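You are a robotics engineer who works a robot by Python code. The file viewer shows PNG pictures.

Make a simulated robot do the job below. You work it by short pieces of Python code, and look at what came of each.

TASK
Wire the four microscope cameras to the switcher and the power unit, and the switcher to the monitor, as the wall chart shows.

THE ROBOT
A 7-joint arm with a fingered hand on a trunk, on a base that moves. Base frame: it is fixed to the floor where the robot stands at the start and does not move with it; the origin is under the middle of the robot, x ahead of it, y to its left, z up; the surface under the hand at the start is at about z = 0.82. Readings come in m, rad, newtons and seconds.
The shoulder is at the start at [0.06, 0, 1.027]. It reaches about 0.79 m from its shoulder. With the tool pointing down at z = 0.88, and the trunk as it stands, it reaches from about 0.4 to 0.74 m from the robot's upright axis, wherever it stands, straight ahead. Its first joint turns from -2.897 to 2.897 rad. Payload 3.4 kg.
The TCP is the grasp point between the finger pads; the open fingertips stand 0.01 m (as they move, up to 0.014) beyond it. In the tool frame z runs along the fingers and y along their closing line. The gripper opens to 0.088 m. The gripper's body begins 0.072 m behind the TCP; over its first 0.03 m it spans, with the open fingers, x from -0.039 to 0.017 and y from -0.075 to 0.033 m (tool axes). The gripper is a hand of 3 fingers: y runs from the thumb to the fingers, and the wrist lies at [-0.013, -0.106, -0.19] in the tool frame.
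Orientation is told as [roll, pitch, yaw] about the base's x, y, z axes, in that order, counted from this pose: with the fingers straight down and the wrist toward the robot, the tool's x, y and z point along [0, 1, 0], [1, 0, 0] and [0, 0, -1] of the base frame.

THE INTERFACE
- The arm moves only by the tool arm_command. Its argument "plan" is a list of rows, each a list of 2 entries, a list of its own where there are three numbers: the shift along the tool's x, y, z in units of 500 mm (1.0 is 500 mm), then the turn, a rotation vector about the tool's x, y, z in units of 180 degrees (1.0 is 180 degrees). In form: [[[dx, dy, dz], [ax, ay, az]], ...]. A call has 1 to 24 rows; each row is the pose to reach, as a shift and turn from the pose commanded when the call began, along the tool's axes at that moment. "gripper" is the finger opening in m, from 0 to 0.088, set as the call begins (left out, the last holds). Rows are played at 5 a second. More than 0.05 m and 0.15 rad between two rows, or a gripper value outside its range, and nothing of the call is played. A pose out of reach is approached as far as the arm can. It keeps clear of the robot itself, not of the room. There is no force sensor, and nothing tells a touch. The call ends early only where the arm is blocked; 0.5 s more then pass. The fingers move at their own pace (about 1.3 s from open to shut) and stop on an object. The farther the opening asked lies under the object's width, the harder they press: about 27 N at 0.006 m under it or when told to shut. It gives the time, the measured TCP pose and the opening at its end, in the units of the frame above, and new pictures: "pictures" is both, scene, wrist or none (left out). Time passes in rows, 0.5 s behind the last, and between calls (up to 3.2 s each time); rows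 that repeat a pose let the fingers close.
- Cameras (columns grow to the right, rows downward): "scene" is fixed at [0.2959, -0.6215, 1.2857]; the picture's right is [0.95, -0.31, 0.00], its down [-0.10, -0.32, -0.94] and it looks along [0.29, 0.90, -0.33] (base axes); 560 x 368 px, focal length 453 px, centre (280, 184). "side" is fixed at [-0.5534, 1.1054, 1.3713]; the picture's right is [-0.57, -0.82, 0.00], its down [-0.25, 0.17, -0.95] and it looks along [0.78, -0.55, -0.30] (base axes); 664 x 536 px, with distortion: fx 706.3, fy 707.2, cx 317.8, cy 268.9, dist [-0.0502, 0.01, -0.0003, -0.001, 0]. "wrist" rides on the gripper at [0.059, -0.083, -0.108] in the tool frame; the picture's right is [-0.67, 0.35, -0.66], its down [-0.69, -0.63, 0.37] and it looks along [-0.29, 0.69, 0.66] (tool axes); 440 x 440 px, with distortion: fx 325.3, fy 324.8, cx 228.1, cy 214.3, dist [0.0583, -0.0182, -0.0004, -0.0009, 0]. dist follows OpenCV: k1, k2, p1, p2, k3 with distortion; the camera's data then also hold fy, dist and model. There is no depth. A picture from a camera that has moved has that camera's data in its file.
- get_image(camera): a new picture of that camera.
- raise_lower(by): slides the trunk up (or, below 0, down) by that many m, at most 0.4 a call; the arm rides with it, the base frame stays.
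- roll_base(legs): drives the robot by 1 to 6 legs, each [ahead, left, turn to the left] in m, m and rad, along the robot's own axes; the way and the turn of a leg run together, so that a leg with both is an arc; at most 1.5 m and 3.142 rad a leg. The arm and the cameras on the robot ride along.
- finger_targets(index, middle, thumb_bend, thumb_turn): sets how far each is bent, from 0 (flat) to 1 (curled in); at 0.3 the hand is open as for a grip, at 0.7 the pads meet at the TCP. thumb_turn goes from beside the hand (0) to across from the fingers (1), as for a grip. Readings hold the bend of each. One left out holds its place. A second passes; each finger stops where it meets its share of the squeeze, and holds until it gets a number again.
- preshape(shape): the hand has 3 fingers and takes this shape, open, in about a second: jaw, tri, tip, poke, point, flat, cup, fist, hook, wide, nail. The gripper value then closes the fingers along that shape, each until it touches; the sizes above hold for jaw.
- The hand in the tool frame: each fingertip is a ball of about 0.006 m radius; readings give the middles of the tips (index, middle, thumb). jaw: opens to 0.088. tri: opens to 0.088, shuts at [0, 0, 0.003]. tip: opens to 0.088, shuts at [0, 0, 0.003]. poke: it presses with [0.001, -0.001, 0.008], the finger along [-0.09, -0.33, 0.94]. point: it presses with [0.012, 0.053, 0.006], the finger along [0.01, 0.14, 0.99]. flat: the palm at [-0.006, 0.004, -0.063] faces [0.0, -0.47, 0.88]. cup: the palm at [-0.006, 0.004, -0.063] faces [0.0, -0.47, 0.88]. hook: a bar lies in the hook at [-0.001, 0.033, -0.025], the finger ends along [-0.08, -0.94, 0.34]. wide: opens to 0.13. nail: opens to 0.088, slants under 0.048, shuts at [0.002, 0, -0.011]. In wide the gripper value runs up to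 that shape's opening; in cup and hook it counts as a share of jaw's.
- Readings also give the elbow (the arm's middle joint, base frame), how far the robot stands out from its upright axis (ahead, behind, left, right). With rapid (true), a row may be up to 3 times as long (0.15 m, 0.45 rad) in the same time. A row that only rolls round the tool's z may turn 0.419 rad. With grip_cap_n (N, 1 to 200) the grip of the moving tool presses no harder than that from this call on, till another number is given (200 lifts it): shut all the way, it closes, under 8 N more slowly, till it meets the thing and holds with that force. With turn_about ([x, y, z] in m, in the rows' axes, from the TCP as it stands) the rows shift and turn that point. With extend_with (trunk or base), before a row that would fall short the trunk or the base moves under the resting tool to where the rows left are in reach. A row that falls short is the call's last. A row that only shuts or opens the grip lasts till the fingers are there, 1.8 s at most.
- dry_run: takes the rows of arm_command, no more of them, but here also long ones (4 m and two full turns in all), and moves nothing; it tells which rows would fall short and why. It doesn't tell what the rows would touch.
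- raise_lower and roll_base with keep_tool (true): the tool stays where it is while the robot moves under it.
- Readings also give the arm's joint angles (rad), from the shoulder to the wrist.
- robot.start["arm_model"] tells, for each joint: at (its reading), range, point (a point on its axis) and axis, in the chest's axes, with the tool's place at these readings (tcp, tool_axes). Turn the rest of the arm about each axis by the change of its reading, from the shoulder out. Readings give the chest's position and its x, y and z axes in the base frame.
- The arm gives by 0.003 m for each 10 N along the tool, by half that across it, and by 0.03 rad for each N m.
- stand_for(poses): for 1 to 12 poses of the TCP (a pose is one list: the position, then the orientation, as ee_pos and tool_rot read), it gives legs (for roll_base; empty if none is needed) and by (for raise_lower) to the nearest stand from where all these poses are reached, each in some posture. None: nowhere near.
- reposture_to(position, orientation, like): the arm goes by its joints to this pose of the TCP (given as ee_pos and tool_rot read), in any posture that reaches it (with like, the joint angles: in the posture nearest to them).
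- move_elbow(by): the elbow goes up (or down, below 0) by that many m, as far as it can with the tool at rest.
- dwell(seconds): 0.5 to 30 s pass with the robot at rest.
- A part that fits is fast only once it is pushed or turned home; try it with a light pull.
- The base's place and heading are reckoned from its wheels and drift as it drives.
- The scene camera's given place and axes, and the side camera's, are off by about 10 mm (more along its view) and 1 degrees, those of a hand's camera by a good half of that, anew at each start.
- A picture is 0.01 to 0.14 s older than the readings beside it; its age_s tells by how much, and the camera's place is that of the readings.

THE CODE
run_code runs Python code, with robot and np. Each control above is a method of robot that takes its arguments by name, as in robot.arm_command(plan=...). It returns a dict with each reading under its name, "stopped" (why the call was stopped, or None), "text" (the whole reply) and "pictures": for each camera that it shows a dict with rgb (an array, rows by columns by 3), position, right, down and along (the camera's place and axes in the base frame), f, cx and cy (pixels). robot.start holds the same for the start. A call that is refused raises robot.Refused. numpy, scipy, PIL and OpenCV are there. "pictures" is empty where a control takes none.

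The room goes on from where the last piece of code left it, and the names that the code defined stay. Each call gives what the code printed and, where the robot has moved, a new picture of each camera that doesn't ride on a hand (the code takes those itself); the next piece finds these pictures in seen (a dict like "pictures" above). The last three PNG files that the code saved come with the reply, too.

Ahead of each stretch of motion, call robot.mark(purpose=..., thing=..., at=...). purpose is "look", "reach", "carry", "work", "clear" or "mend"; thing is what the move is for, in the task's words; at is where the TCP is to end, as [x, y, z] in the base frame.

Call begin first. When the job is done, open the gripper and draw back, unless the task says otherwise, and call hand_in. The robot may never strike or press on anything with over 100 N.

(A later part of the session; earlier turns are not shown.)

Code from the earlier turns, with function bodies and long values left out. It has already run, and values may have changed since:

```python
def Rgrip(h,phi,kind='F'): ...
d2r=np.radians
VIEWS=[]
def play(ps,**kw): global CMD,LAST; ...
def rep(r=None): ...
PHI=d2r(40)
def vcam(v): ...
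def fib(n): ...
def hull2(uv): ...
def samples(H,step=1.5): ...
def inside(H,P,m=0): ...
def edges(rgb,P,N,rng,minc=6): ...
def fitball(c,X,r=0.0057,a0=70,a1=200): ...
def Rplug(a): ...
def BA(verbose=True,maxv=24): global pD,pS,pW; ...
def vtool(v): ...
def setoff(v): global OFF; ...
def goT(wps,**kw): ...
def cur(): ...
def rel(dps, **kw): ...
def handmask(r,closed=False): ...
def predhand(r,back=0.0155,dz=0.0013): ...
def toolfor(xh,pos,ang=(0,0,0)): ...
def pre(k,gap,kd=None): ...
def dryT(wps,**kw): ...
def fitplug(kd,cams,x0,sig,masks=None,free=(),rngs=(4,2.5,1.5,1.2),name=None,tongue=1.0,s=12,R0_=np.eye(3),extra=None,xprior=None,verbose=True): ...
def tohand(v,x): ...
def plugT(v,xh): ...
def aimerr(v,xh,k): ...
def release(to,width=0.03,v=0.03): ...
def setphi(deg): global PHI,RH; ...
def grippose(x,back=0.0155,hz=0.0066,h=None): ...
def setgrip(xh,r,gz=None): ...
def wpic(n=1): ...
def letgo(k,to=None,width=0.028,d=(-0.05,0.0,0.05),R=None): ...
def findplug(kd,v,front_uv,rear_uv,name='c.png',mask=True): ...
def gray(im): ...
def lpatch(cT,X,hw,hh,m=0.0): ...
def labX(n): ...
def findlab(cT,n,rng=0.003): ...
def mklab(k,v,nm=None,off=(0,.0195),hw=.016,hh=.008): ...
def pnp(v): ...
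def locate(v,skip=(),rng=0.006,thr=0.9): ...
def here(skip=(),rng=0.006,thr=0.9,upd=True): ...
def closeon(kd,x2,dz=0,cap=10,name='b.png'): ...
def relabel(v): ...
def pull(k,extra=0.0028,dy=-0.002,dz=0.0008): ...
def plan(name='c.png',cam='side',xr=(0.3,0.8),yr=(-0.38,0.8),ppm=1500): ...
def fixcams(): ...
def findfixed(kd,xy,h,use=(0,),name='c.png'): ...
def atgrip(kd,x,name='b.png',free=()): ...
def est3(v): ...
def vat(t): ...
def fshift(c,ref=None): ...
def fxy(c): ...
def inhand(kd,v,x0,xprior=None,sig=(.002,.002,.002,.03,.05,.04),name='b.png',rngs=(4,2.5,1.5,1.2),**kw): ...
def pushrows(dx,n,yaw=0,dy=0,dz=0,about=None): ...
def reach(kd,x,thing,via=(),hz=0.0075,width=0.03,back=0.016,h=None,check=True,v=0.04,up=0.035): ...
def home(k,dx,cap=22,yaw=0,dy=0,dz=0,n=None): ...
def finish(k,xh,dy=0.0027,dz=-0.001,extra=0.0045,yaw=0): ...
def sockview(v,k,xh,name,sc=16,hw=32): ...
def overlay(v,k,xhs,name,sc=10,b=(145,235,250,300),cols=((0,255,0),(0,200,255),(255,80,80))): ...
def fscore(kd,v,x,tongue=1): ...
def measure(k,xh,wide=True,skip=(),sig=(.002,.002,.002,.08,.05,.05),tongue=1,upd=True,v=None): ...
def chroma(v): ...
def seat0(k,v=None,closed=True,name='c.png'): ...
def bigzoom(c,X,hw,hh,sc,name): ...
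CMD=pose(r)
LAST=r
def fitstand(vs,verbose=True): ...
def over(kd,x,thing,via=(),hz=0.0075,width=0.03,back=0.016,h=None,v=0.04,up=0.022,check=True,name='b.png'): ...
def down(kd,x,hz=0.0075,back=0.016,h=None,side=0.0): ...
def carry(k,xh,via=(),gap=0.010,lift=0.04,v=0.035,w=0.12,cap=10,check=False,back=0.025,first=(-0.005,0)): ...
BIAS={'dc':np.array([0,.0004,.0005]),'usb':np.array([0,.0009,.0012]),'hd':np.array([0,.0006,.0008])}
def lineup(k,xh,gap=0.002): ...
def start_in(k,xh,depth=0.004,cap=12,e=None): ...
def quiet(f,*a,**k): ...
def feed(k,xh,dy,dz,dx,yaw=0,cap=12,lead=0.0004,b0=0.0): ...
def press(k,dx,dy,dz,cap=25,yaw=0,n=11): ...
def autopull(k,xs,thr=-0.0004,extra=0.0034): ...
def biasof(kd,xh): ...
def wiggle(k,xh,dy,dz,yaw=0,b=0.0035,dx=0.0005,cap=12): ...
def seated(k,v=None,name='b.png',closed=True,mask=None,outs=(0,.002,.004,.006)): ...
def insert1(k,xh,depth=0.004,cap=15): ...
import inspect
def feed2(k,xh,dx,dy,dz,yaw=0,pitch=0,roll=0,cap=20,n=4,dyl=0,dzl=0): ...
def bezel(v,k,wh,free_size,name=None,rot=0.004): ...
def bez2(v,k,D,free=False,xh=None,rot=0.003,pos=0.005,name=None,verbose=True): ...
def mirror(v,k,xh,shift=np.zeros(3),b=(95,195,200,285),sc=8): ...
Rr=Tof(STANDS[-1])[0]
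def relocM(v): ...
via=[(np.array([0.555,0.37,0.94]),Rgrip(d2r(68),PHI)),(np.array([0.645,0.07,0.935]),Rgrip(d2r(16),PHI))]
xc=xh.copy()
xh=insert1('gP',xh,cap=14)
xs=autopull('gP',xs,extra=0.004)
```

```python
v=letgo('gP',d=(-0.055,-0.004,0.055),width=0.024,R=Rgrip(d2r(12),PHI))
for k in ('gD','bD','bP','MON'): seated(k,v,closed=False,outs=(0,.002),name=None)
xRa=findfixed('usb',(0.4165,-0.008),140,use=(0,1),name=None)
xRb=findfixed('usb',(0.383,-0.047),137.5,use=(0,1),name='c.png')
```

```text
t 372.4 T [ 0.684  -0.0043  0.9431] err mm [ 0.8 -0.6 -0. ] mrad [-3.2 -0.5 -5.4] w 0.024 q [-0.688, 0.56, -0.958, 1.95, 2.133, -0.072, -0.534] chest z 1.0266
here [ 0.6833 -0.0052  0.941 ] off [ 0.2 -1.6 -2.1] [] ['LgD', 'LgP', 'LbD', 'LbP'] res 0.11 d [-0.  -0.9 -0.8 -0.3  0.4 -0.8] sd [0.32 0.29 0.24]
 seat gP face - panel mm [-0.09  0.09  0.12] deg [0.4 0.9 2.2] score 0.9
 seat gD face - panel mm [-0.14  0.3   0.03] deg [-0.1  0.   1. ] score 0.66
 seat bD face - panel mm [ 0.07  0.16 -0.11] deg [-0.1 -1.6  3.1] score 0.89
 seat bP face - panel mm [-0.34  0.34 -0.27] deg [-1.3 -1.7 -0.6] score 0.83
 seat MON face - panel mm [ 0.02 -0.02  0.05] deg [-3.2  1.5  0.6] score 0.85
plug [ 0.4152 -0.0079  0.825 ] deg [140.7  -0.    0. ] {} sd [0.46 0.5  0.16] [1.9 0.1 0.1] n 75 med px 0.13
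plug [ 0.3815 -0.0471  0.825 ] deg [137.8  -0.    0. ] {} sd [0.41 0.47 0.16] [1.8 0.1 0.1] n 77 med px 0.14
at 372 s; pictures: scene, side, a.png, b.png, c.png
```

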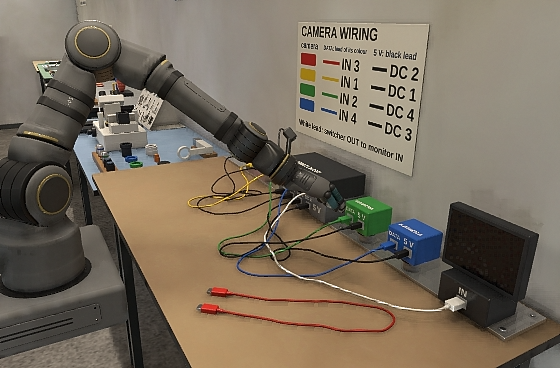

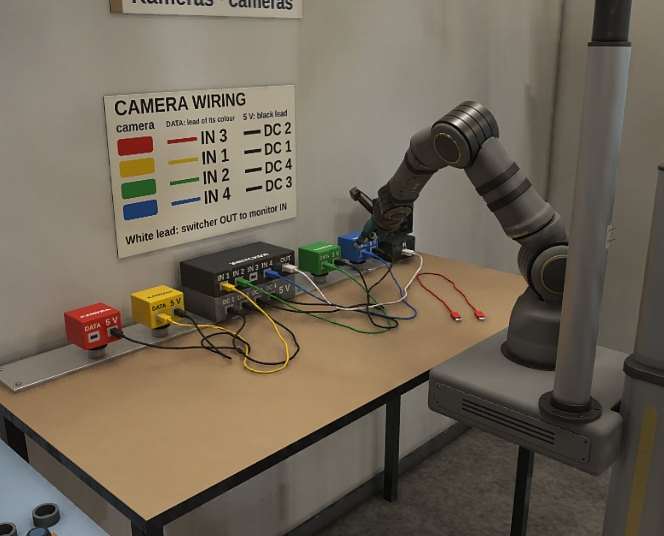

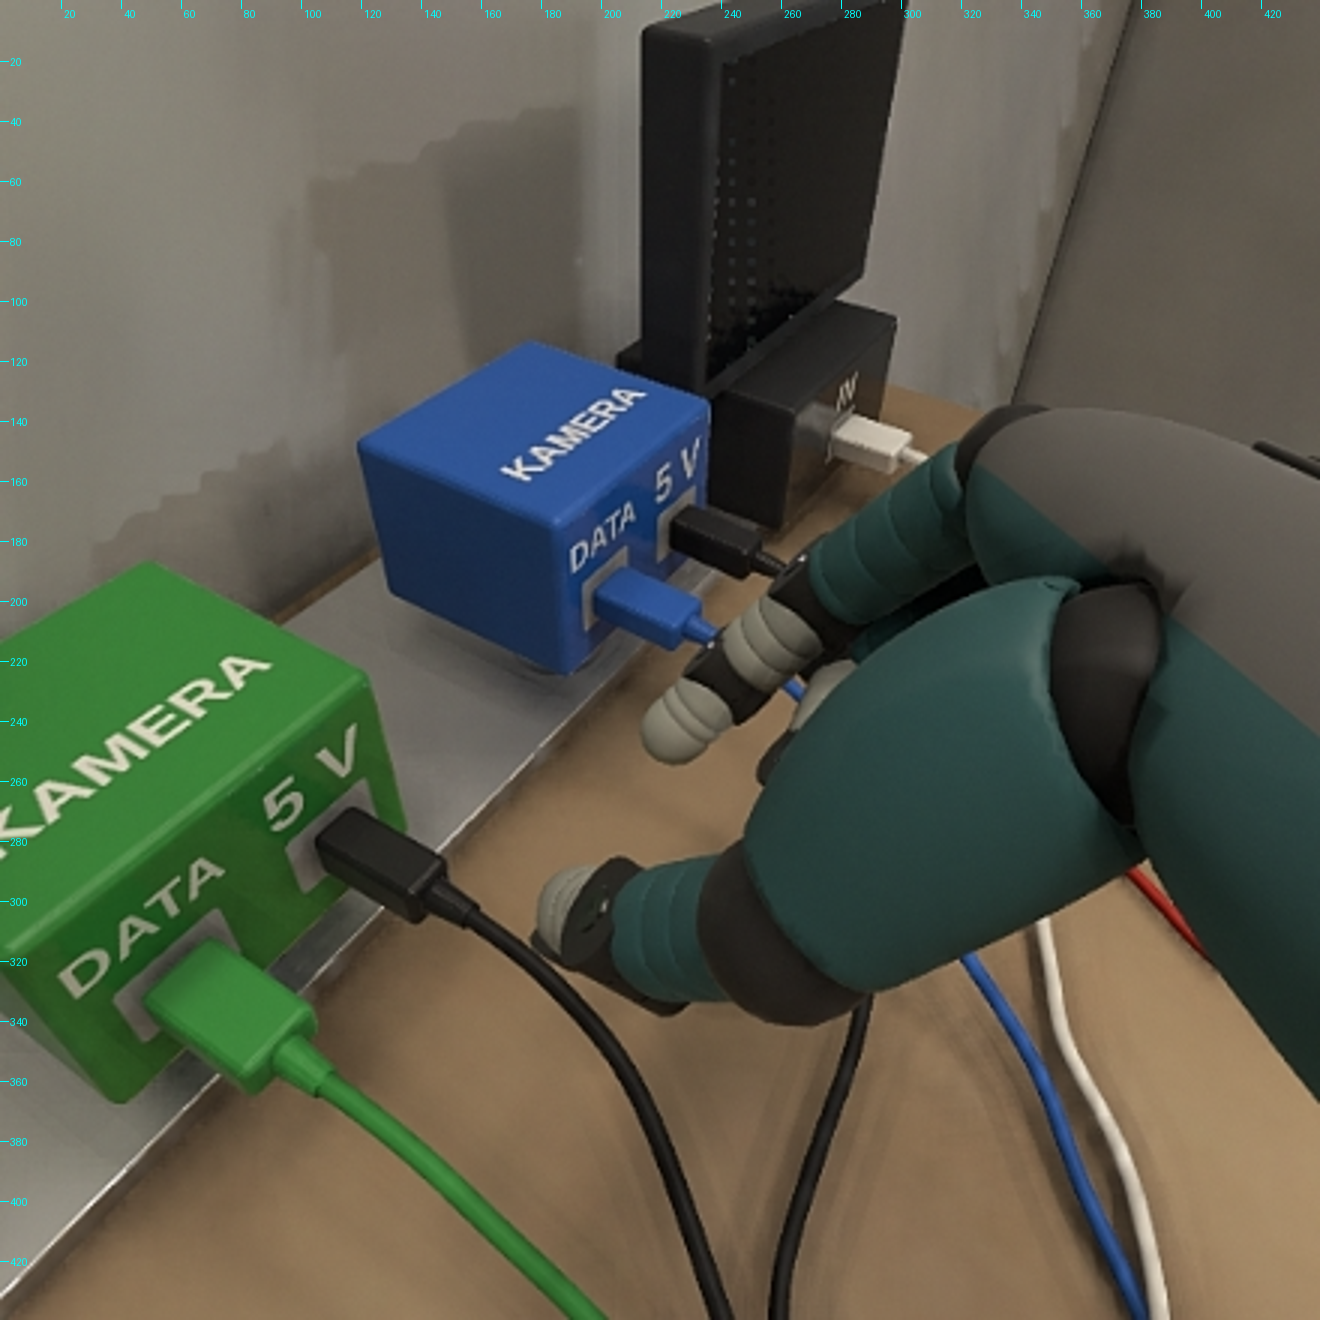

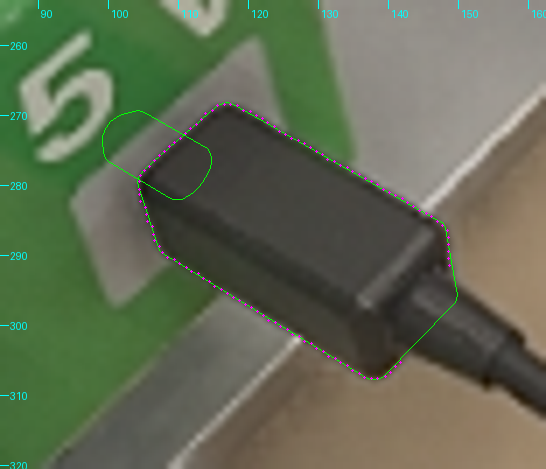

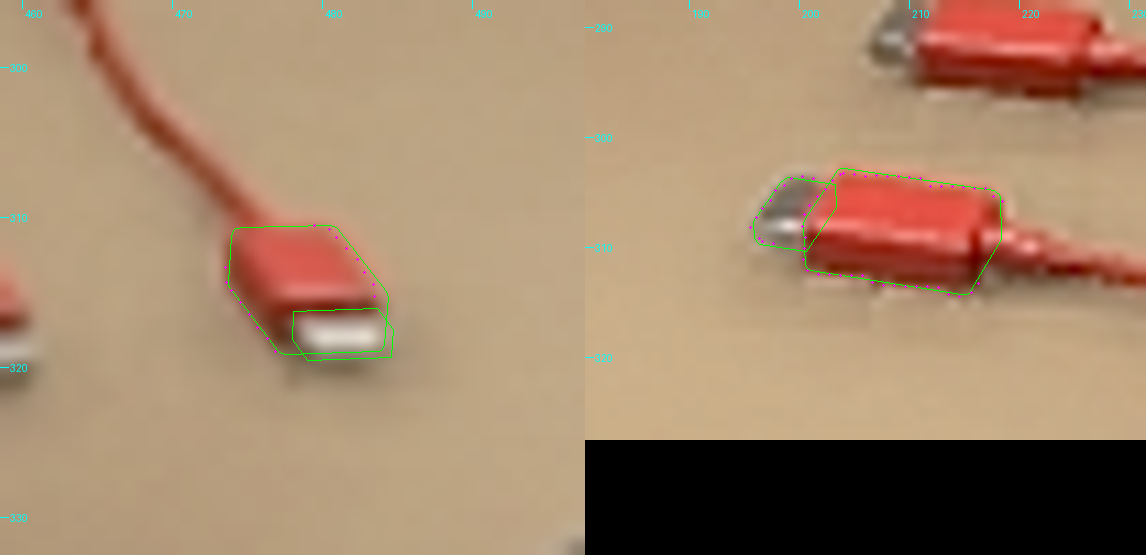

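```python
OFF=(np.array([0.,-.0015,-.0018]),np.eye(3))
G=grippose(xRa,0.017,0.0078,None)
via=[(np.array([0.53,-0.02,0.93]),Rgrip(d2r(92),PHI))]
W=via+[(G[0]+[0,0,0.024]-0.008*G[1][:,2],G[1]),G]
dryT(W)
dryT(W+[(G[0]+[0.01,0.01,0.055],G[1]),(np.array([0.55,0.14,0.95]),Rgrip(d2r(65),PHI)),(np.array([0.69,0.25,0.925]),Rgrip(d2r(5),PHI)),(np.array([0.748,0.258,0.91]),Rgrip(0,PHI+d2r(-5)))])
print(LAST['joints'] if 'joints' in LAST else LAST.keys())
```

```text
19 every row is in reach
fingertips at the last pose, as now bent (base frame): [[0.432, 0.075, 0.829], [0.452, 0.04, 0.856], [0.413, 0.043, 0.829]]
24 every row is in reach
fingertips at the last pose, as now bent (base frame): [[0.693, 0.372, 0.908], [0.658, 0.387, 0.938], [0.687, 0.408, 0.909]]
dict_keys(['stopped', 'text', 'time_s', 'ee_pos', 'tool_rot', 'width', 'shape', 'bend', 'fingertips', 'joint angles', 'elbow', "joints allow a turn about the tool's z of", 'trunk travel left (down, up)', 'robot x, y, heading', 'stands out', 'chest position', 'chest axes', 'pictures'])
at 372 s; pictures: scene, side
```

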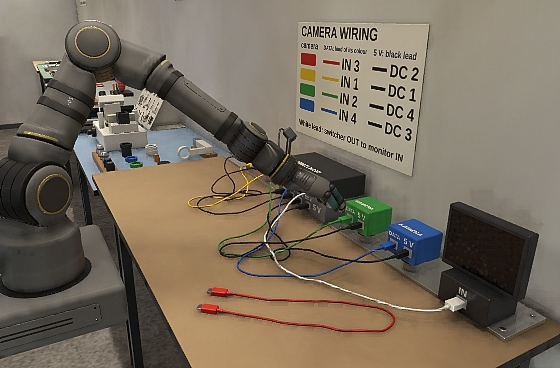

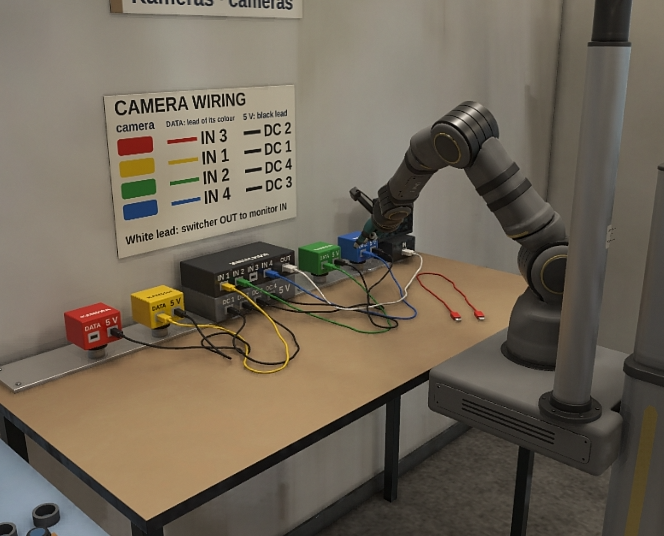

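```python
x1=over('usb',xRa,"red camera's DATA lead, first plug",via=via,width=0.03,hz=0.0078,back=0.017,up=0.02,check=False)
print(x1)
x3,_=fitplug('usb',[vcam(VIEWS[-1])],x1[:6],[.003,.003,.003,.1,.002,.002],[handmask(LAST)],rngs=(1.5,1.2))
```

```text
t 376.5 T [ 0.4343 -0.0226  0.8558] err mm [ 0.3 -0.8 -2.6] mrad [ 4.5 -3.8  2.2] w 0.0285 q [0.276, 0.902, -0.667, 1.614, 0.951, 1.78, -1.916] chest z 1.0276
here [ 0.4335 -0.024   0.8549] off [-0.4 -2.2 -3.5] [] ['LDC1', 'LDC4'] res 0.19 d [ 2.8  0.8 -1.5  0.  -0.7 -0.3] sd [0.44 0.57 0.5 ]
plug [ 0.4152 -0.0092  0.8249] deg [140.3   0.    0. ] {} sd [0.08 0.17 0.2 ] [0.4 0.1 0.1] n 122 med px 0.26
[ 0.4152 -0.0092  0.8249  2.4486  0.0006  0.0001]
plug [ 0.4155 -0.0062  0.8208] deg [140.7   0.1   0. ] {} sd [0.09 0.82 1.1 ] [0.4 0.1 0.1] n 121 med px 0.18
at 376 s; pictures: scene, side, a.png, b.png
```

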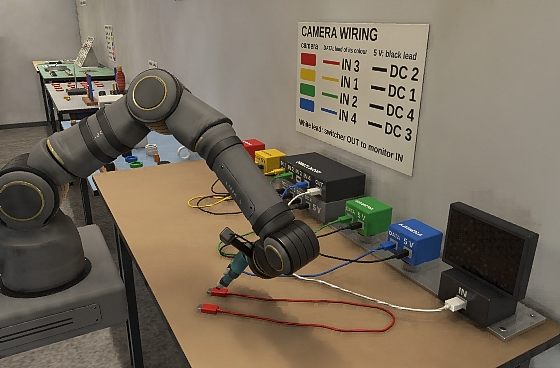

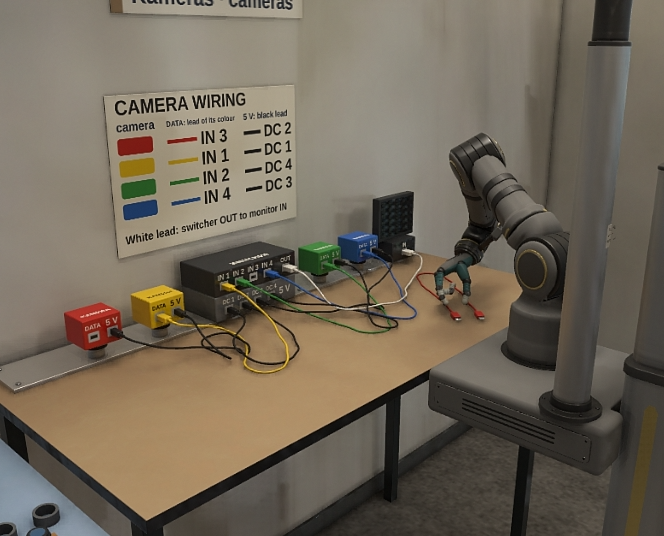

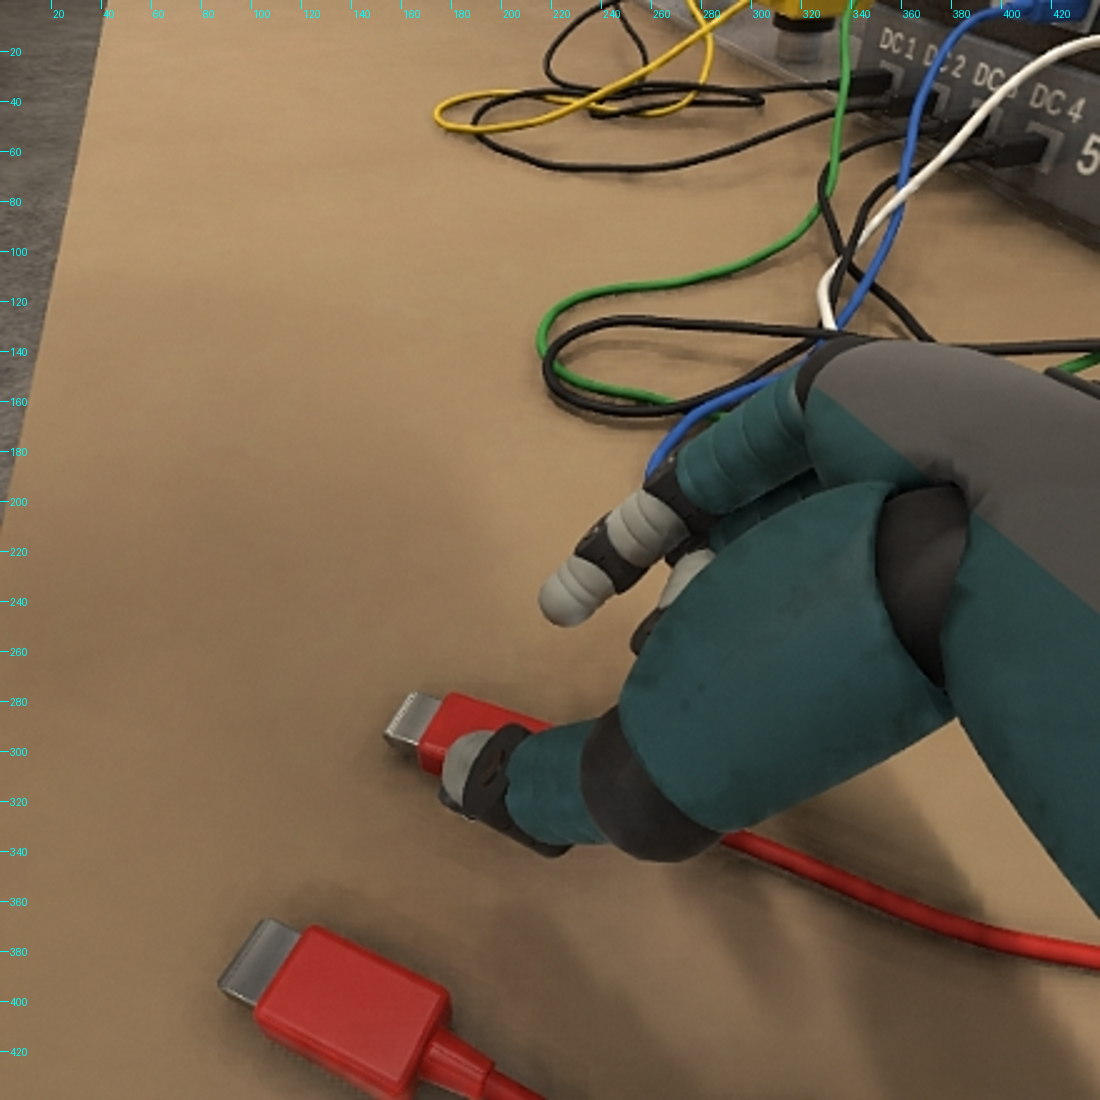

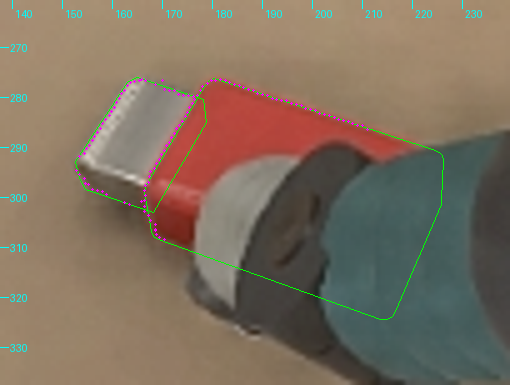

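```python
OFF=(np.array([-.0004,-.0020,-.0024]),np.eye(3))
x2=down('usb',x1,0.0076,0.017,None)
x3,_=fitplug('usb',[vcam(VIEWS[-1])],xRb[:6],[.003,.003,.0002,.1,.002,.002],[handmask(LAST)],rngs=(7,5,3,1.5,1.2))
x3,_=fitplug('usb',[vcam(VIEWS[-1])],x3,[.003,.003,.003,.1,.002,.002],[handmask(LAST)],rngs=(1.5,1.2),name='c.png')
```

```text
t 377.8 T [ 0.4303 -0.0216  0.8314] err mm [ 0.2 -2.3 -1.4] mrad [-0.1 -0.  -2.4] w 0.0285 q [0.29, 0.948, -0.644, 1.627, 0.965, 1.73, -1.944] chest z 1.0275
here [ 0.4295 -0.0217  0.8299] off [-0.6 -2.4 -2.9] [] [] res 0 d [0. 0. 0. 0. 0. 0.] sd [0.8 0.8 0.8]
plug [ 0.4156 -0.0088  0.8246] deg [139.9   0.1   0. ] {} sd [0.06 0.16 0.18] [0.3 0.1 0.1] n 185 med px 0.22
balls in plug frame [[-17.0, -19.6, 2.5], [-16.7, 22.3, 3.3]] height [6.4 7.2]
 z by size - rest z, mm -1.97
plug [ 0.3821 -0.0481  0.8246] deg [137.5   0.   -0. ] {} sd [0.04 0.08 0.14] [0.1 0.1 0.1] n 309 med px 0.13
plug [ 0.382  -0.048   0.8243] deg [137.5   0.    0. ] {} sd [0.04 0.1  0.18] [0.1 0.1 0.1] n 308 med px 0.12
at 378 s; pictures: scene, side, b.png, c.png
```

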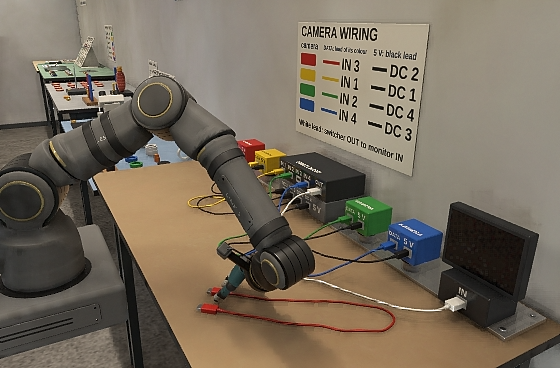

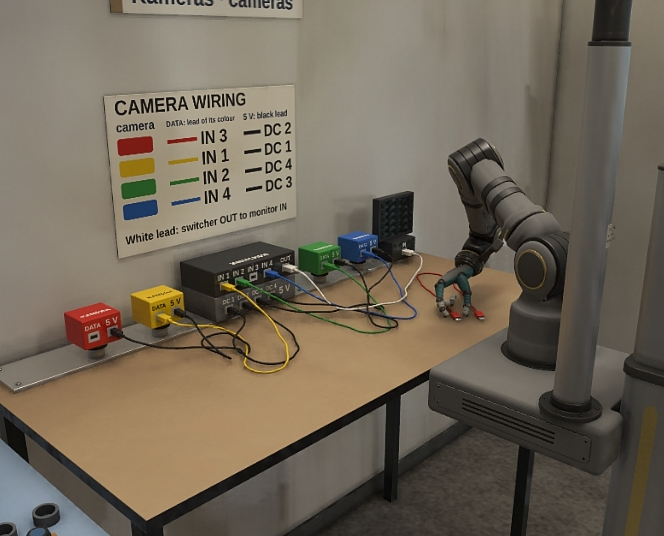

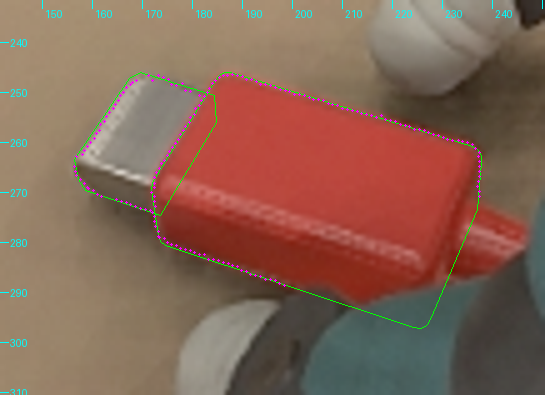

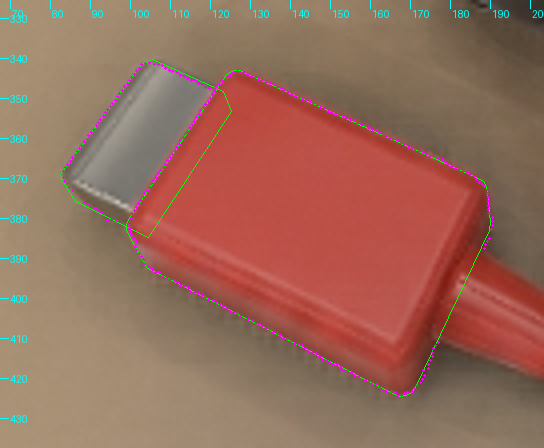

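```python
exec(inspect.getsource(closeon).replace("def closeon(kd,x2,dz=0,","def closeon(kd,x2,dz=0,side=0,").replace("rel([(0,0,dz)]*2","rel([(-np.sin(x2[3])*side,np.cos(x2[3])*side,dz)]*2"))
xh=closeon('usb',x2,dz=-0.0005,side=-0.0016,cap=11)
biasof('usb',xh)
xh=inhand('usb',VIEWS[-1],xh,sig=(.002,.002,.002,.08,.05,.05),rngs=(1.5,1.2),name=None)
OFF=(np.array([.0001,-.0020,-.0018]),np.eye(3))
xc=xh.copy(); xc[4]=xh[4]+d2r(-4)
via=[(np.array([0.52,0.13,0.95]),Rgrip(d2r(78),PHI)),(np.array([0.655,0.245,0.94]),Rgrip(d2r(15),PHI))]
carry('IN3',xc,via,check=True,lift=0.055,back=0.022,first=(0.0,0.02))
```

```text
t 378.7 T [ 0.4311 -0.0189  0.8316] err mm [-0.  -0.9 -0.7] mrad [-0.1 -0.  -2.4] w 0.0079 q [0.288, 0.948, -0.641, 1.627, 0.967, 1.73, -1.941] chest z 1.0276
[[0.0003, 0.0129, 0.0036], [-0.007, -0.0026, -0.0393], [-0.0008, -0.0119, 0.0031]] [ 2.7  0.  -0.8]
here [ 0.4303 -0.0213  0.8301] off [-0.6 -2.4 -2.9] [] [] res 0 d [0. 0. 0. 0. 0. 0.] sd [0.8 0.8 0.8]
plug [ 0.4157 -0.0086  0.8245] deg [139.2   1.    0. ] {} sd [0.06 0.13 0.14] [0.4 0.4 1.2] n 140 med px 0.26
 in hand [0.0106 0.0005 0.0171] [-1.2  0.9 -0.1] balls [[-16.5, -12.8, 2.8], [-18.1, 12.0, 2.5]] {'g': array([-0.0173,  0.    ,  0.0027]), 'z': np.float64(0.003355197806169717)}
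 bias tip [ 0.31 -0.57 -0.91] face [ 0.31 -0.51 -0.75] deg [-0.4  1.  -0.8]
plug [0.0104 0.001  0.0179] deg [-1.5  2.  -0.9] {} sd [0.09 0.19 0.28] [0.4 0.5 1.3] n 141 med px 0.18
 balls in plug [[-16.8, -12.4, 3.1], [-18.6, 12.4, 3.1]] y img 0.10 read 0.50 [0.87 0.84] prior res [-0.03]
23 every row is in reach
fingertips at the last pose, as now bent (base frame): [[0.667, 0.373, 0.909], [0.631, 0.381, 0.939], [0.661, 0.398, 0.911]]
at 379 s; pictures: scene, side, b.png
```

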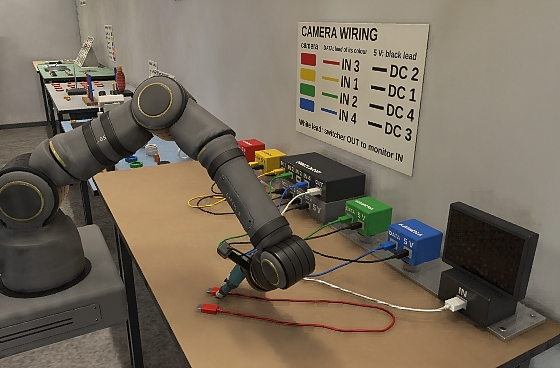

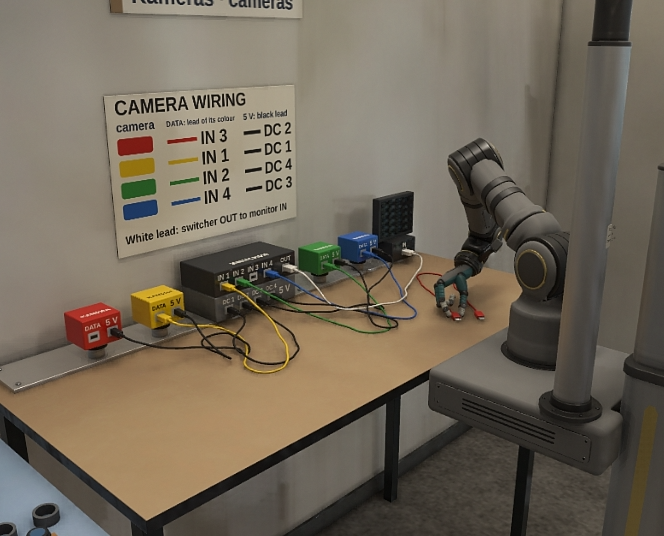

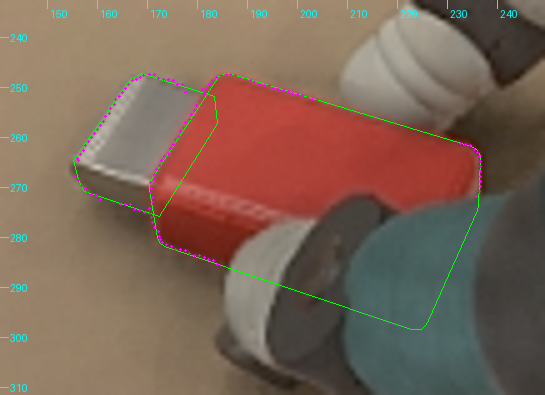

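```python
r=carry('IN3',xc,via,lift=0.055,back=0.022,first=(0.0,0.02),cap=18)
xh=measure('IN3',xc)
```

```text
t 385.7 T [0.7206 0.2596 0.9119] err mm [-0.9 -0.7 -2.1] mrad [-1.6  6.3  0.6] w 0.0096 q [0.04, 1.007, 0.895, 1.325, 1.463, -1.464, -0.197] chest z 1.0278
[[-0.0001, 0.0111, 0.0025], [-0.0068, -0.0023, -0.0499], [0.0003, -0.0108, 0.0026]] [-1.   0.   0.5]
here [0.7201 0.2578 0.9113] off [-1.3 -2.5 -2.6] ['IN3'] ['LIN2', 'LIN3', 'LIN4', 'LOUT'] res 0.12 d [-0.2  0.5  0.1  0.3 -0.   0.2] sd [0.23 0.2  0.2 ]
 scores [0.24 0.66 0.66]
plug [0.0131 0.0003 0.0153] deg [ 0.9 -6.   3.1] {} sd [0.1  0.21 0.29] [0.5 0.6 1.4] n 134 med px 0.16
 balls in plug [[-18.3, -10.4, 3.2], [-17.6, 11.5, 2.2]] y img 1.25 read 0.15 [0.91 0.94] prior res [0.01]
 tip - socket mm [-11.06   0.56   3.33] plug deg [ 2.5 -3.7  3.9]
at 386 s; pictures: scene, side, b.png, a.png
```

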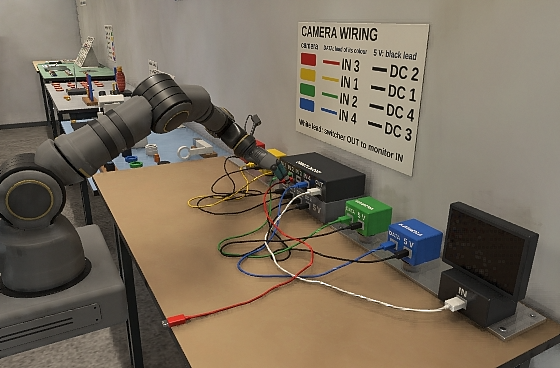

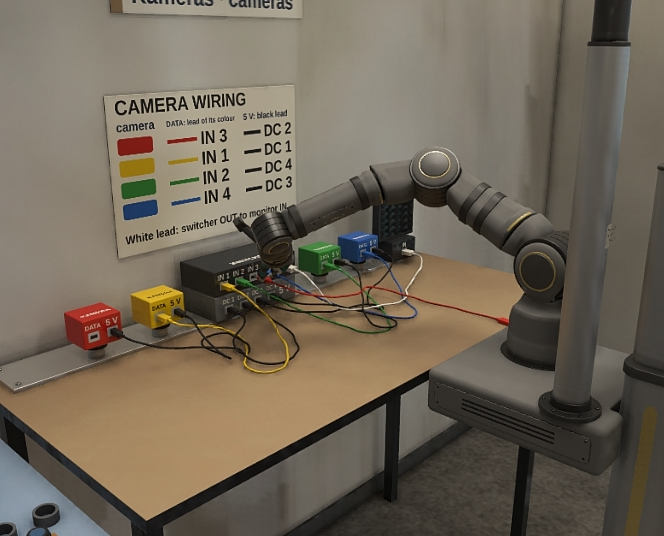

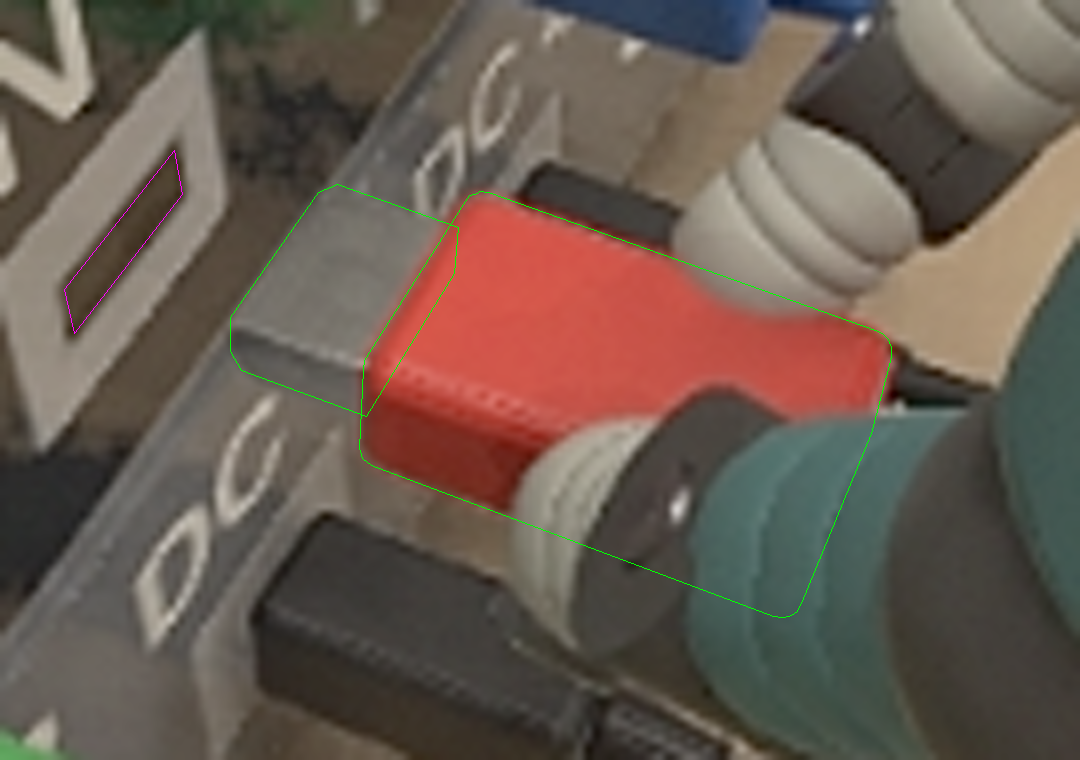

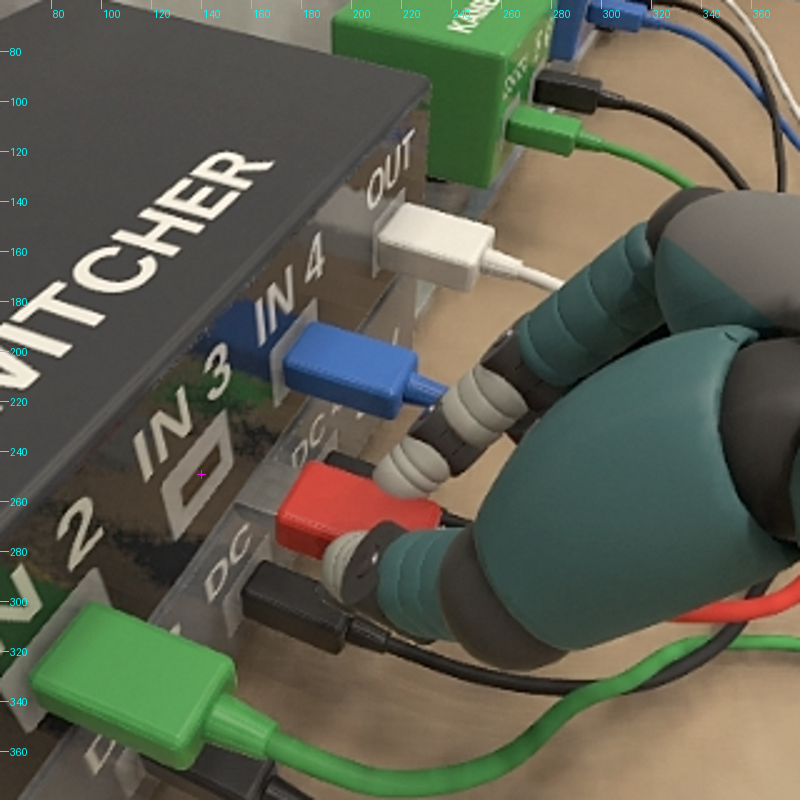

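```python
BIAS['usb']=np.array([0,-0.0002,-0.0002])
x2=lineup('IN3',xh);e=aimerr(VIEWS[-1],x2,'IN3')-BIAS['usb'];print(e*1e3);xh=x2
sockview(VIEWS[-1],'IN3',xh,'c.png',14)
```

```text
t 387.0 T [0.7306 0.2606 0.9101] err mm [-0.2 -0.5 -2.2] mrad [-3.3 -0.7  4.1] w 0.0095 q [-0.063, 1.093, 0.857, 1.117, 1.475, -1.553, -0.325] chest z 1.0278
[[-0.0001, 0.0111, 0.0025], [-0.0068, -0.0023, -0.0499], [0.0003, -0.0108, 0.0026]]
here [0.73   0.2593 0.91  ] off [-0.8 -1.9 -2.2] [] ['LIN2', 'LIN3', 'LIN4', 'LOUT'] res 0.18 d [ 0.2  0.  -0.5  0.4 -0.1  0.7] sd [0.22 0.19 0.24]
 scores [0.71 0.71 0.71]
plug [0.0132 0.0001 0.0153] deg [ 1.4 -6.7  2.8] {} sd [0.09 0.16 0.23] [0.4 0.5 0.9] n 148 med px 0.17
 balls in plug [[-18.5, -10.4, 3.3], [-17.6, 11.5, 2.3]] y img 1.21 read 0.15 [0.89 0.94] prior res [0.04]
 tip - socket mm [-1.31  0.72  0.49] plug deg [ 0.7 -0.9 -0.2]
 tip - socket mm [-1.31  0.72  0.49] plug deg [ 0.7 -0.9 -0.2]
[-1.3127  0.9222  0.6921]
at 387 s; pictures: scene, side, b.png, a.png, c.png
```

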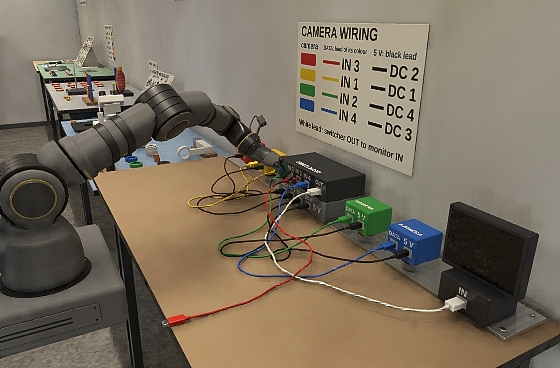

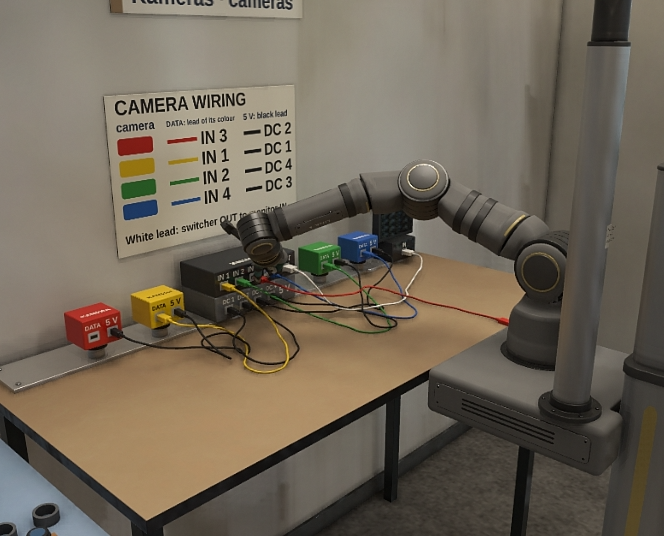

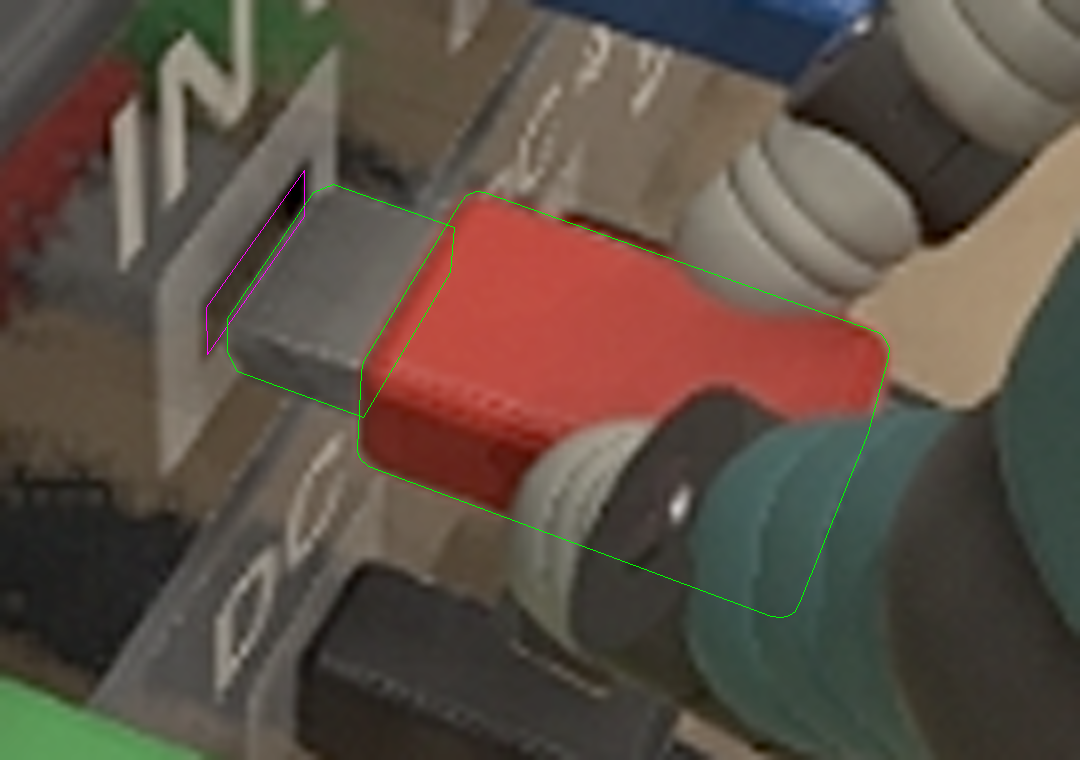

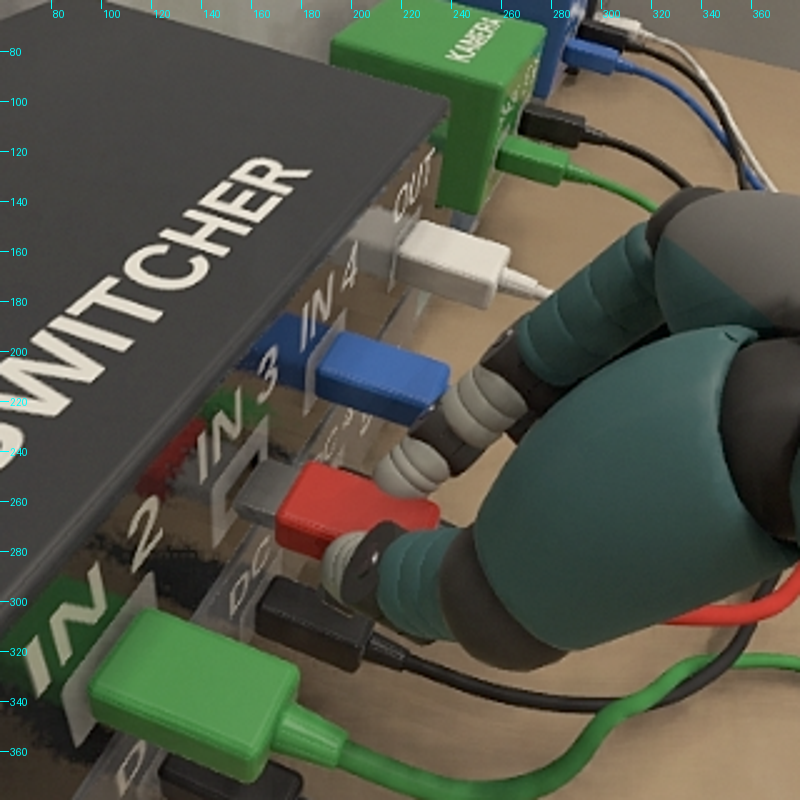

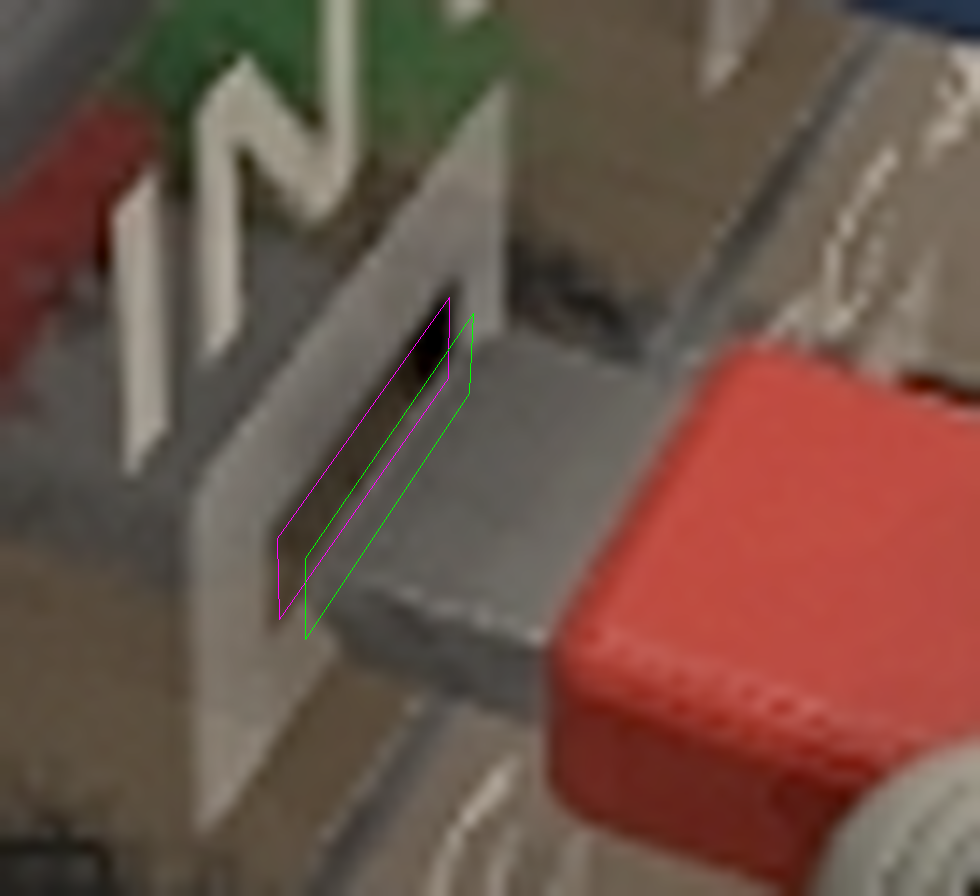

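```python
ps=[(CMD[0]+Rr@np.array(d)*1e-3,CMD[1]) for d in[(0.1,-0.8,-0.45),(0.9,-0.8,-0.45),(2.2,-0.8,-0.45),(3.7,-0.7,-0.5),(5.3,-0.55,-0.6)]]
r=play(ps,grip_cap_n=18);rep();print(r['fingertips'])
xh=measure('IN3',xh,skip=('IN3',),tongue=0,upd=False,sig=(.002,.002,.002,.06,.04,.04));print(' give',((vtool(VIEWS[-1])[0]-cur()[0])*1e3).round(1))
sockview(VIEWS[-1],'IN3',xh,'c.png',14)
```

```text
t 388.5 T [0.7347 0.2599 0.9115] err mm [-1.3 -0.7 -0.2] mrad [-3.3 -0.7  2.1] w 0.0095 q [-0.073, 1.107, 0.85, 1.082, 1.471, -1.55, -0.342] chest z 1.0278
[[-0.0001, 0.0111, 0.0025], [-0.0068, -0.0023, -0.0499], [0.0003, -0.0108, 0.0026]]
here [0.7344 0.2583 0.9098] off [-0.8 -1.9 -2.2] [] ['LIN2', 'LIN3', 'LIN4'] res 0.12 d [-0.3 -0.3 -0.5  0.   0.5 -0.2] sd [0.21 0.2  0.24]
 scores [0.7  0.71 0.72]
plug [0.0122 0.0004 0.0152] deg [ 0.3 -5.   3.6] {} sd [0.21 0.32 0.43] [0.8 1.2 1.8] n 90 med px 0.2
 balls in plug [[-17.5, -10.4, 3.4], [-17.0, 11.4, 2.2]] y img 0.96 read 0.15 [0.87 0.95] prior res [0.09]
 tip - socket mm [ 2.2  -0.76 -0.46] plug deg [-0.6  0.7  0.5]
 give [-0.9 -0.4  0.4]
at 388 s; pictures: scene, side, b.png, a.png, c.png
```

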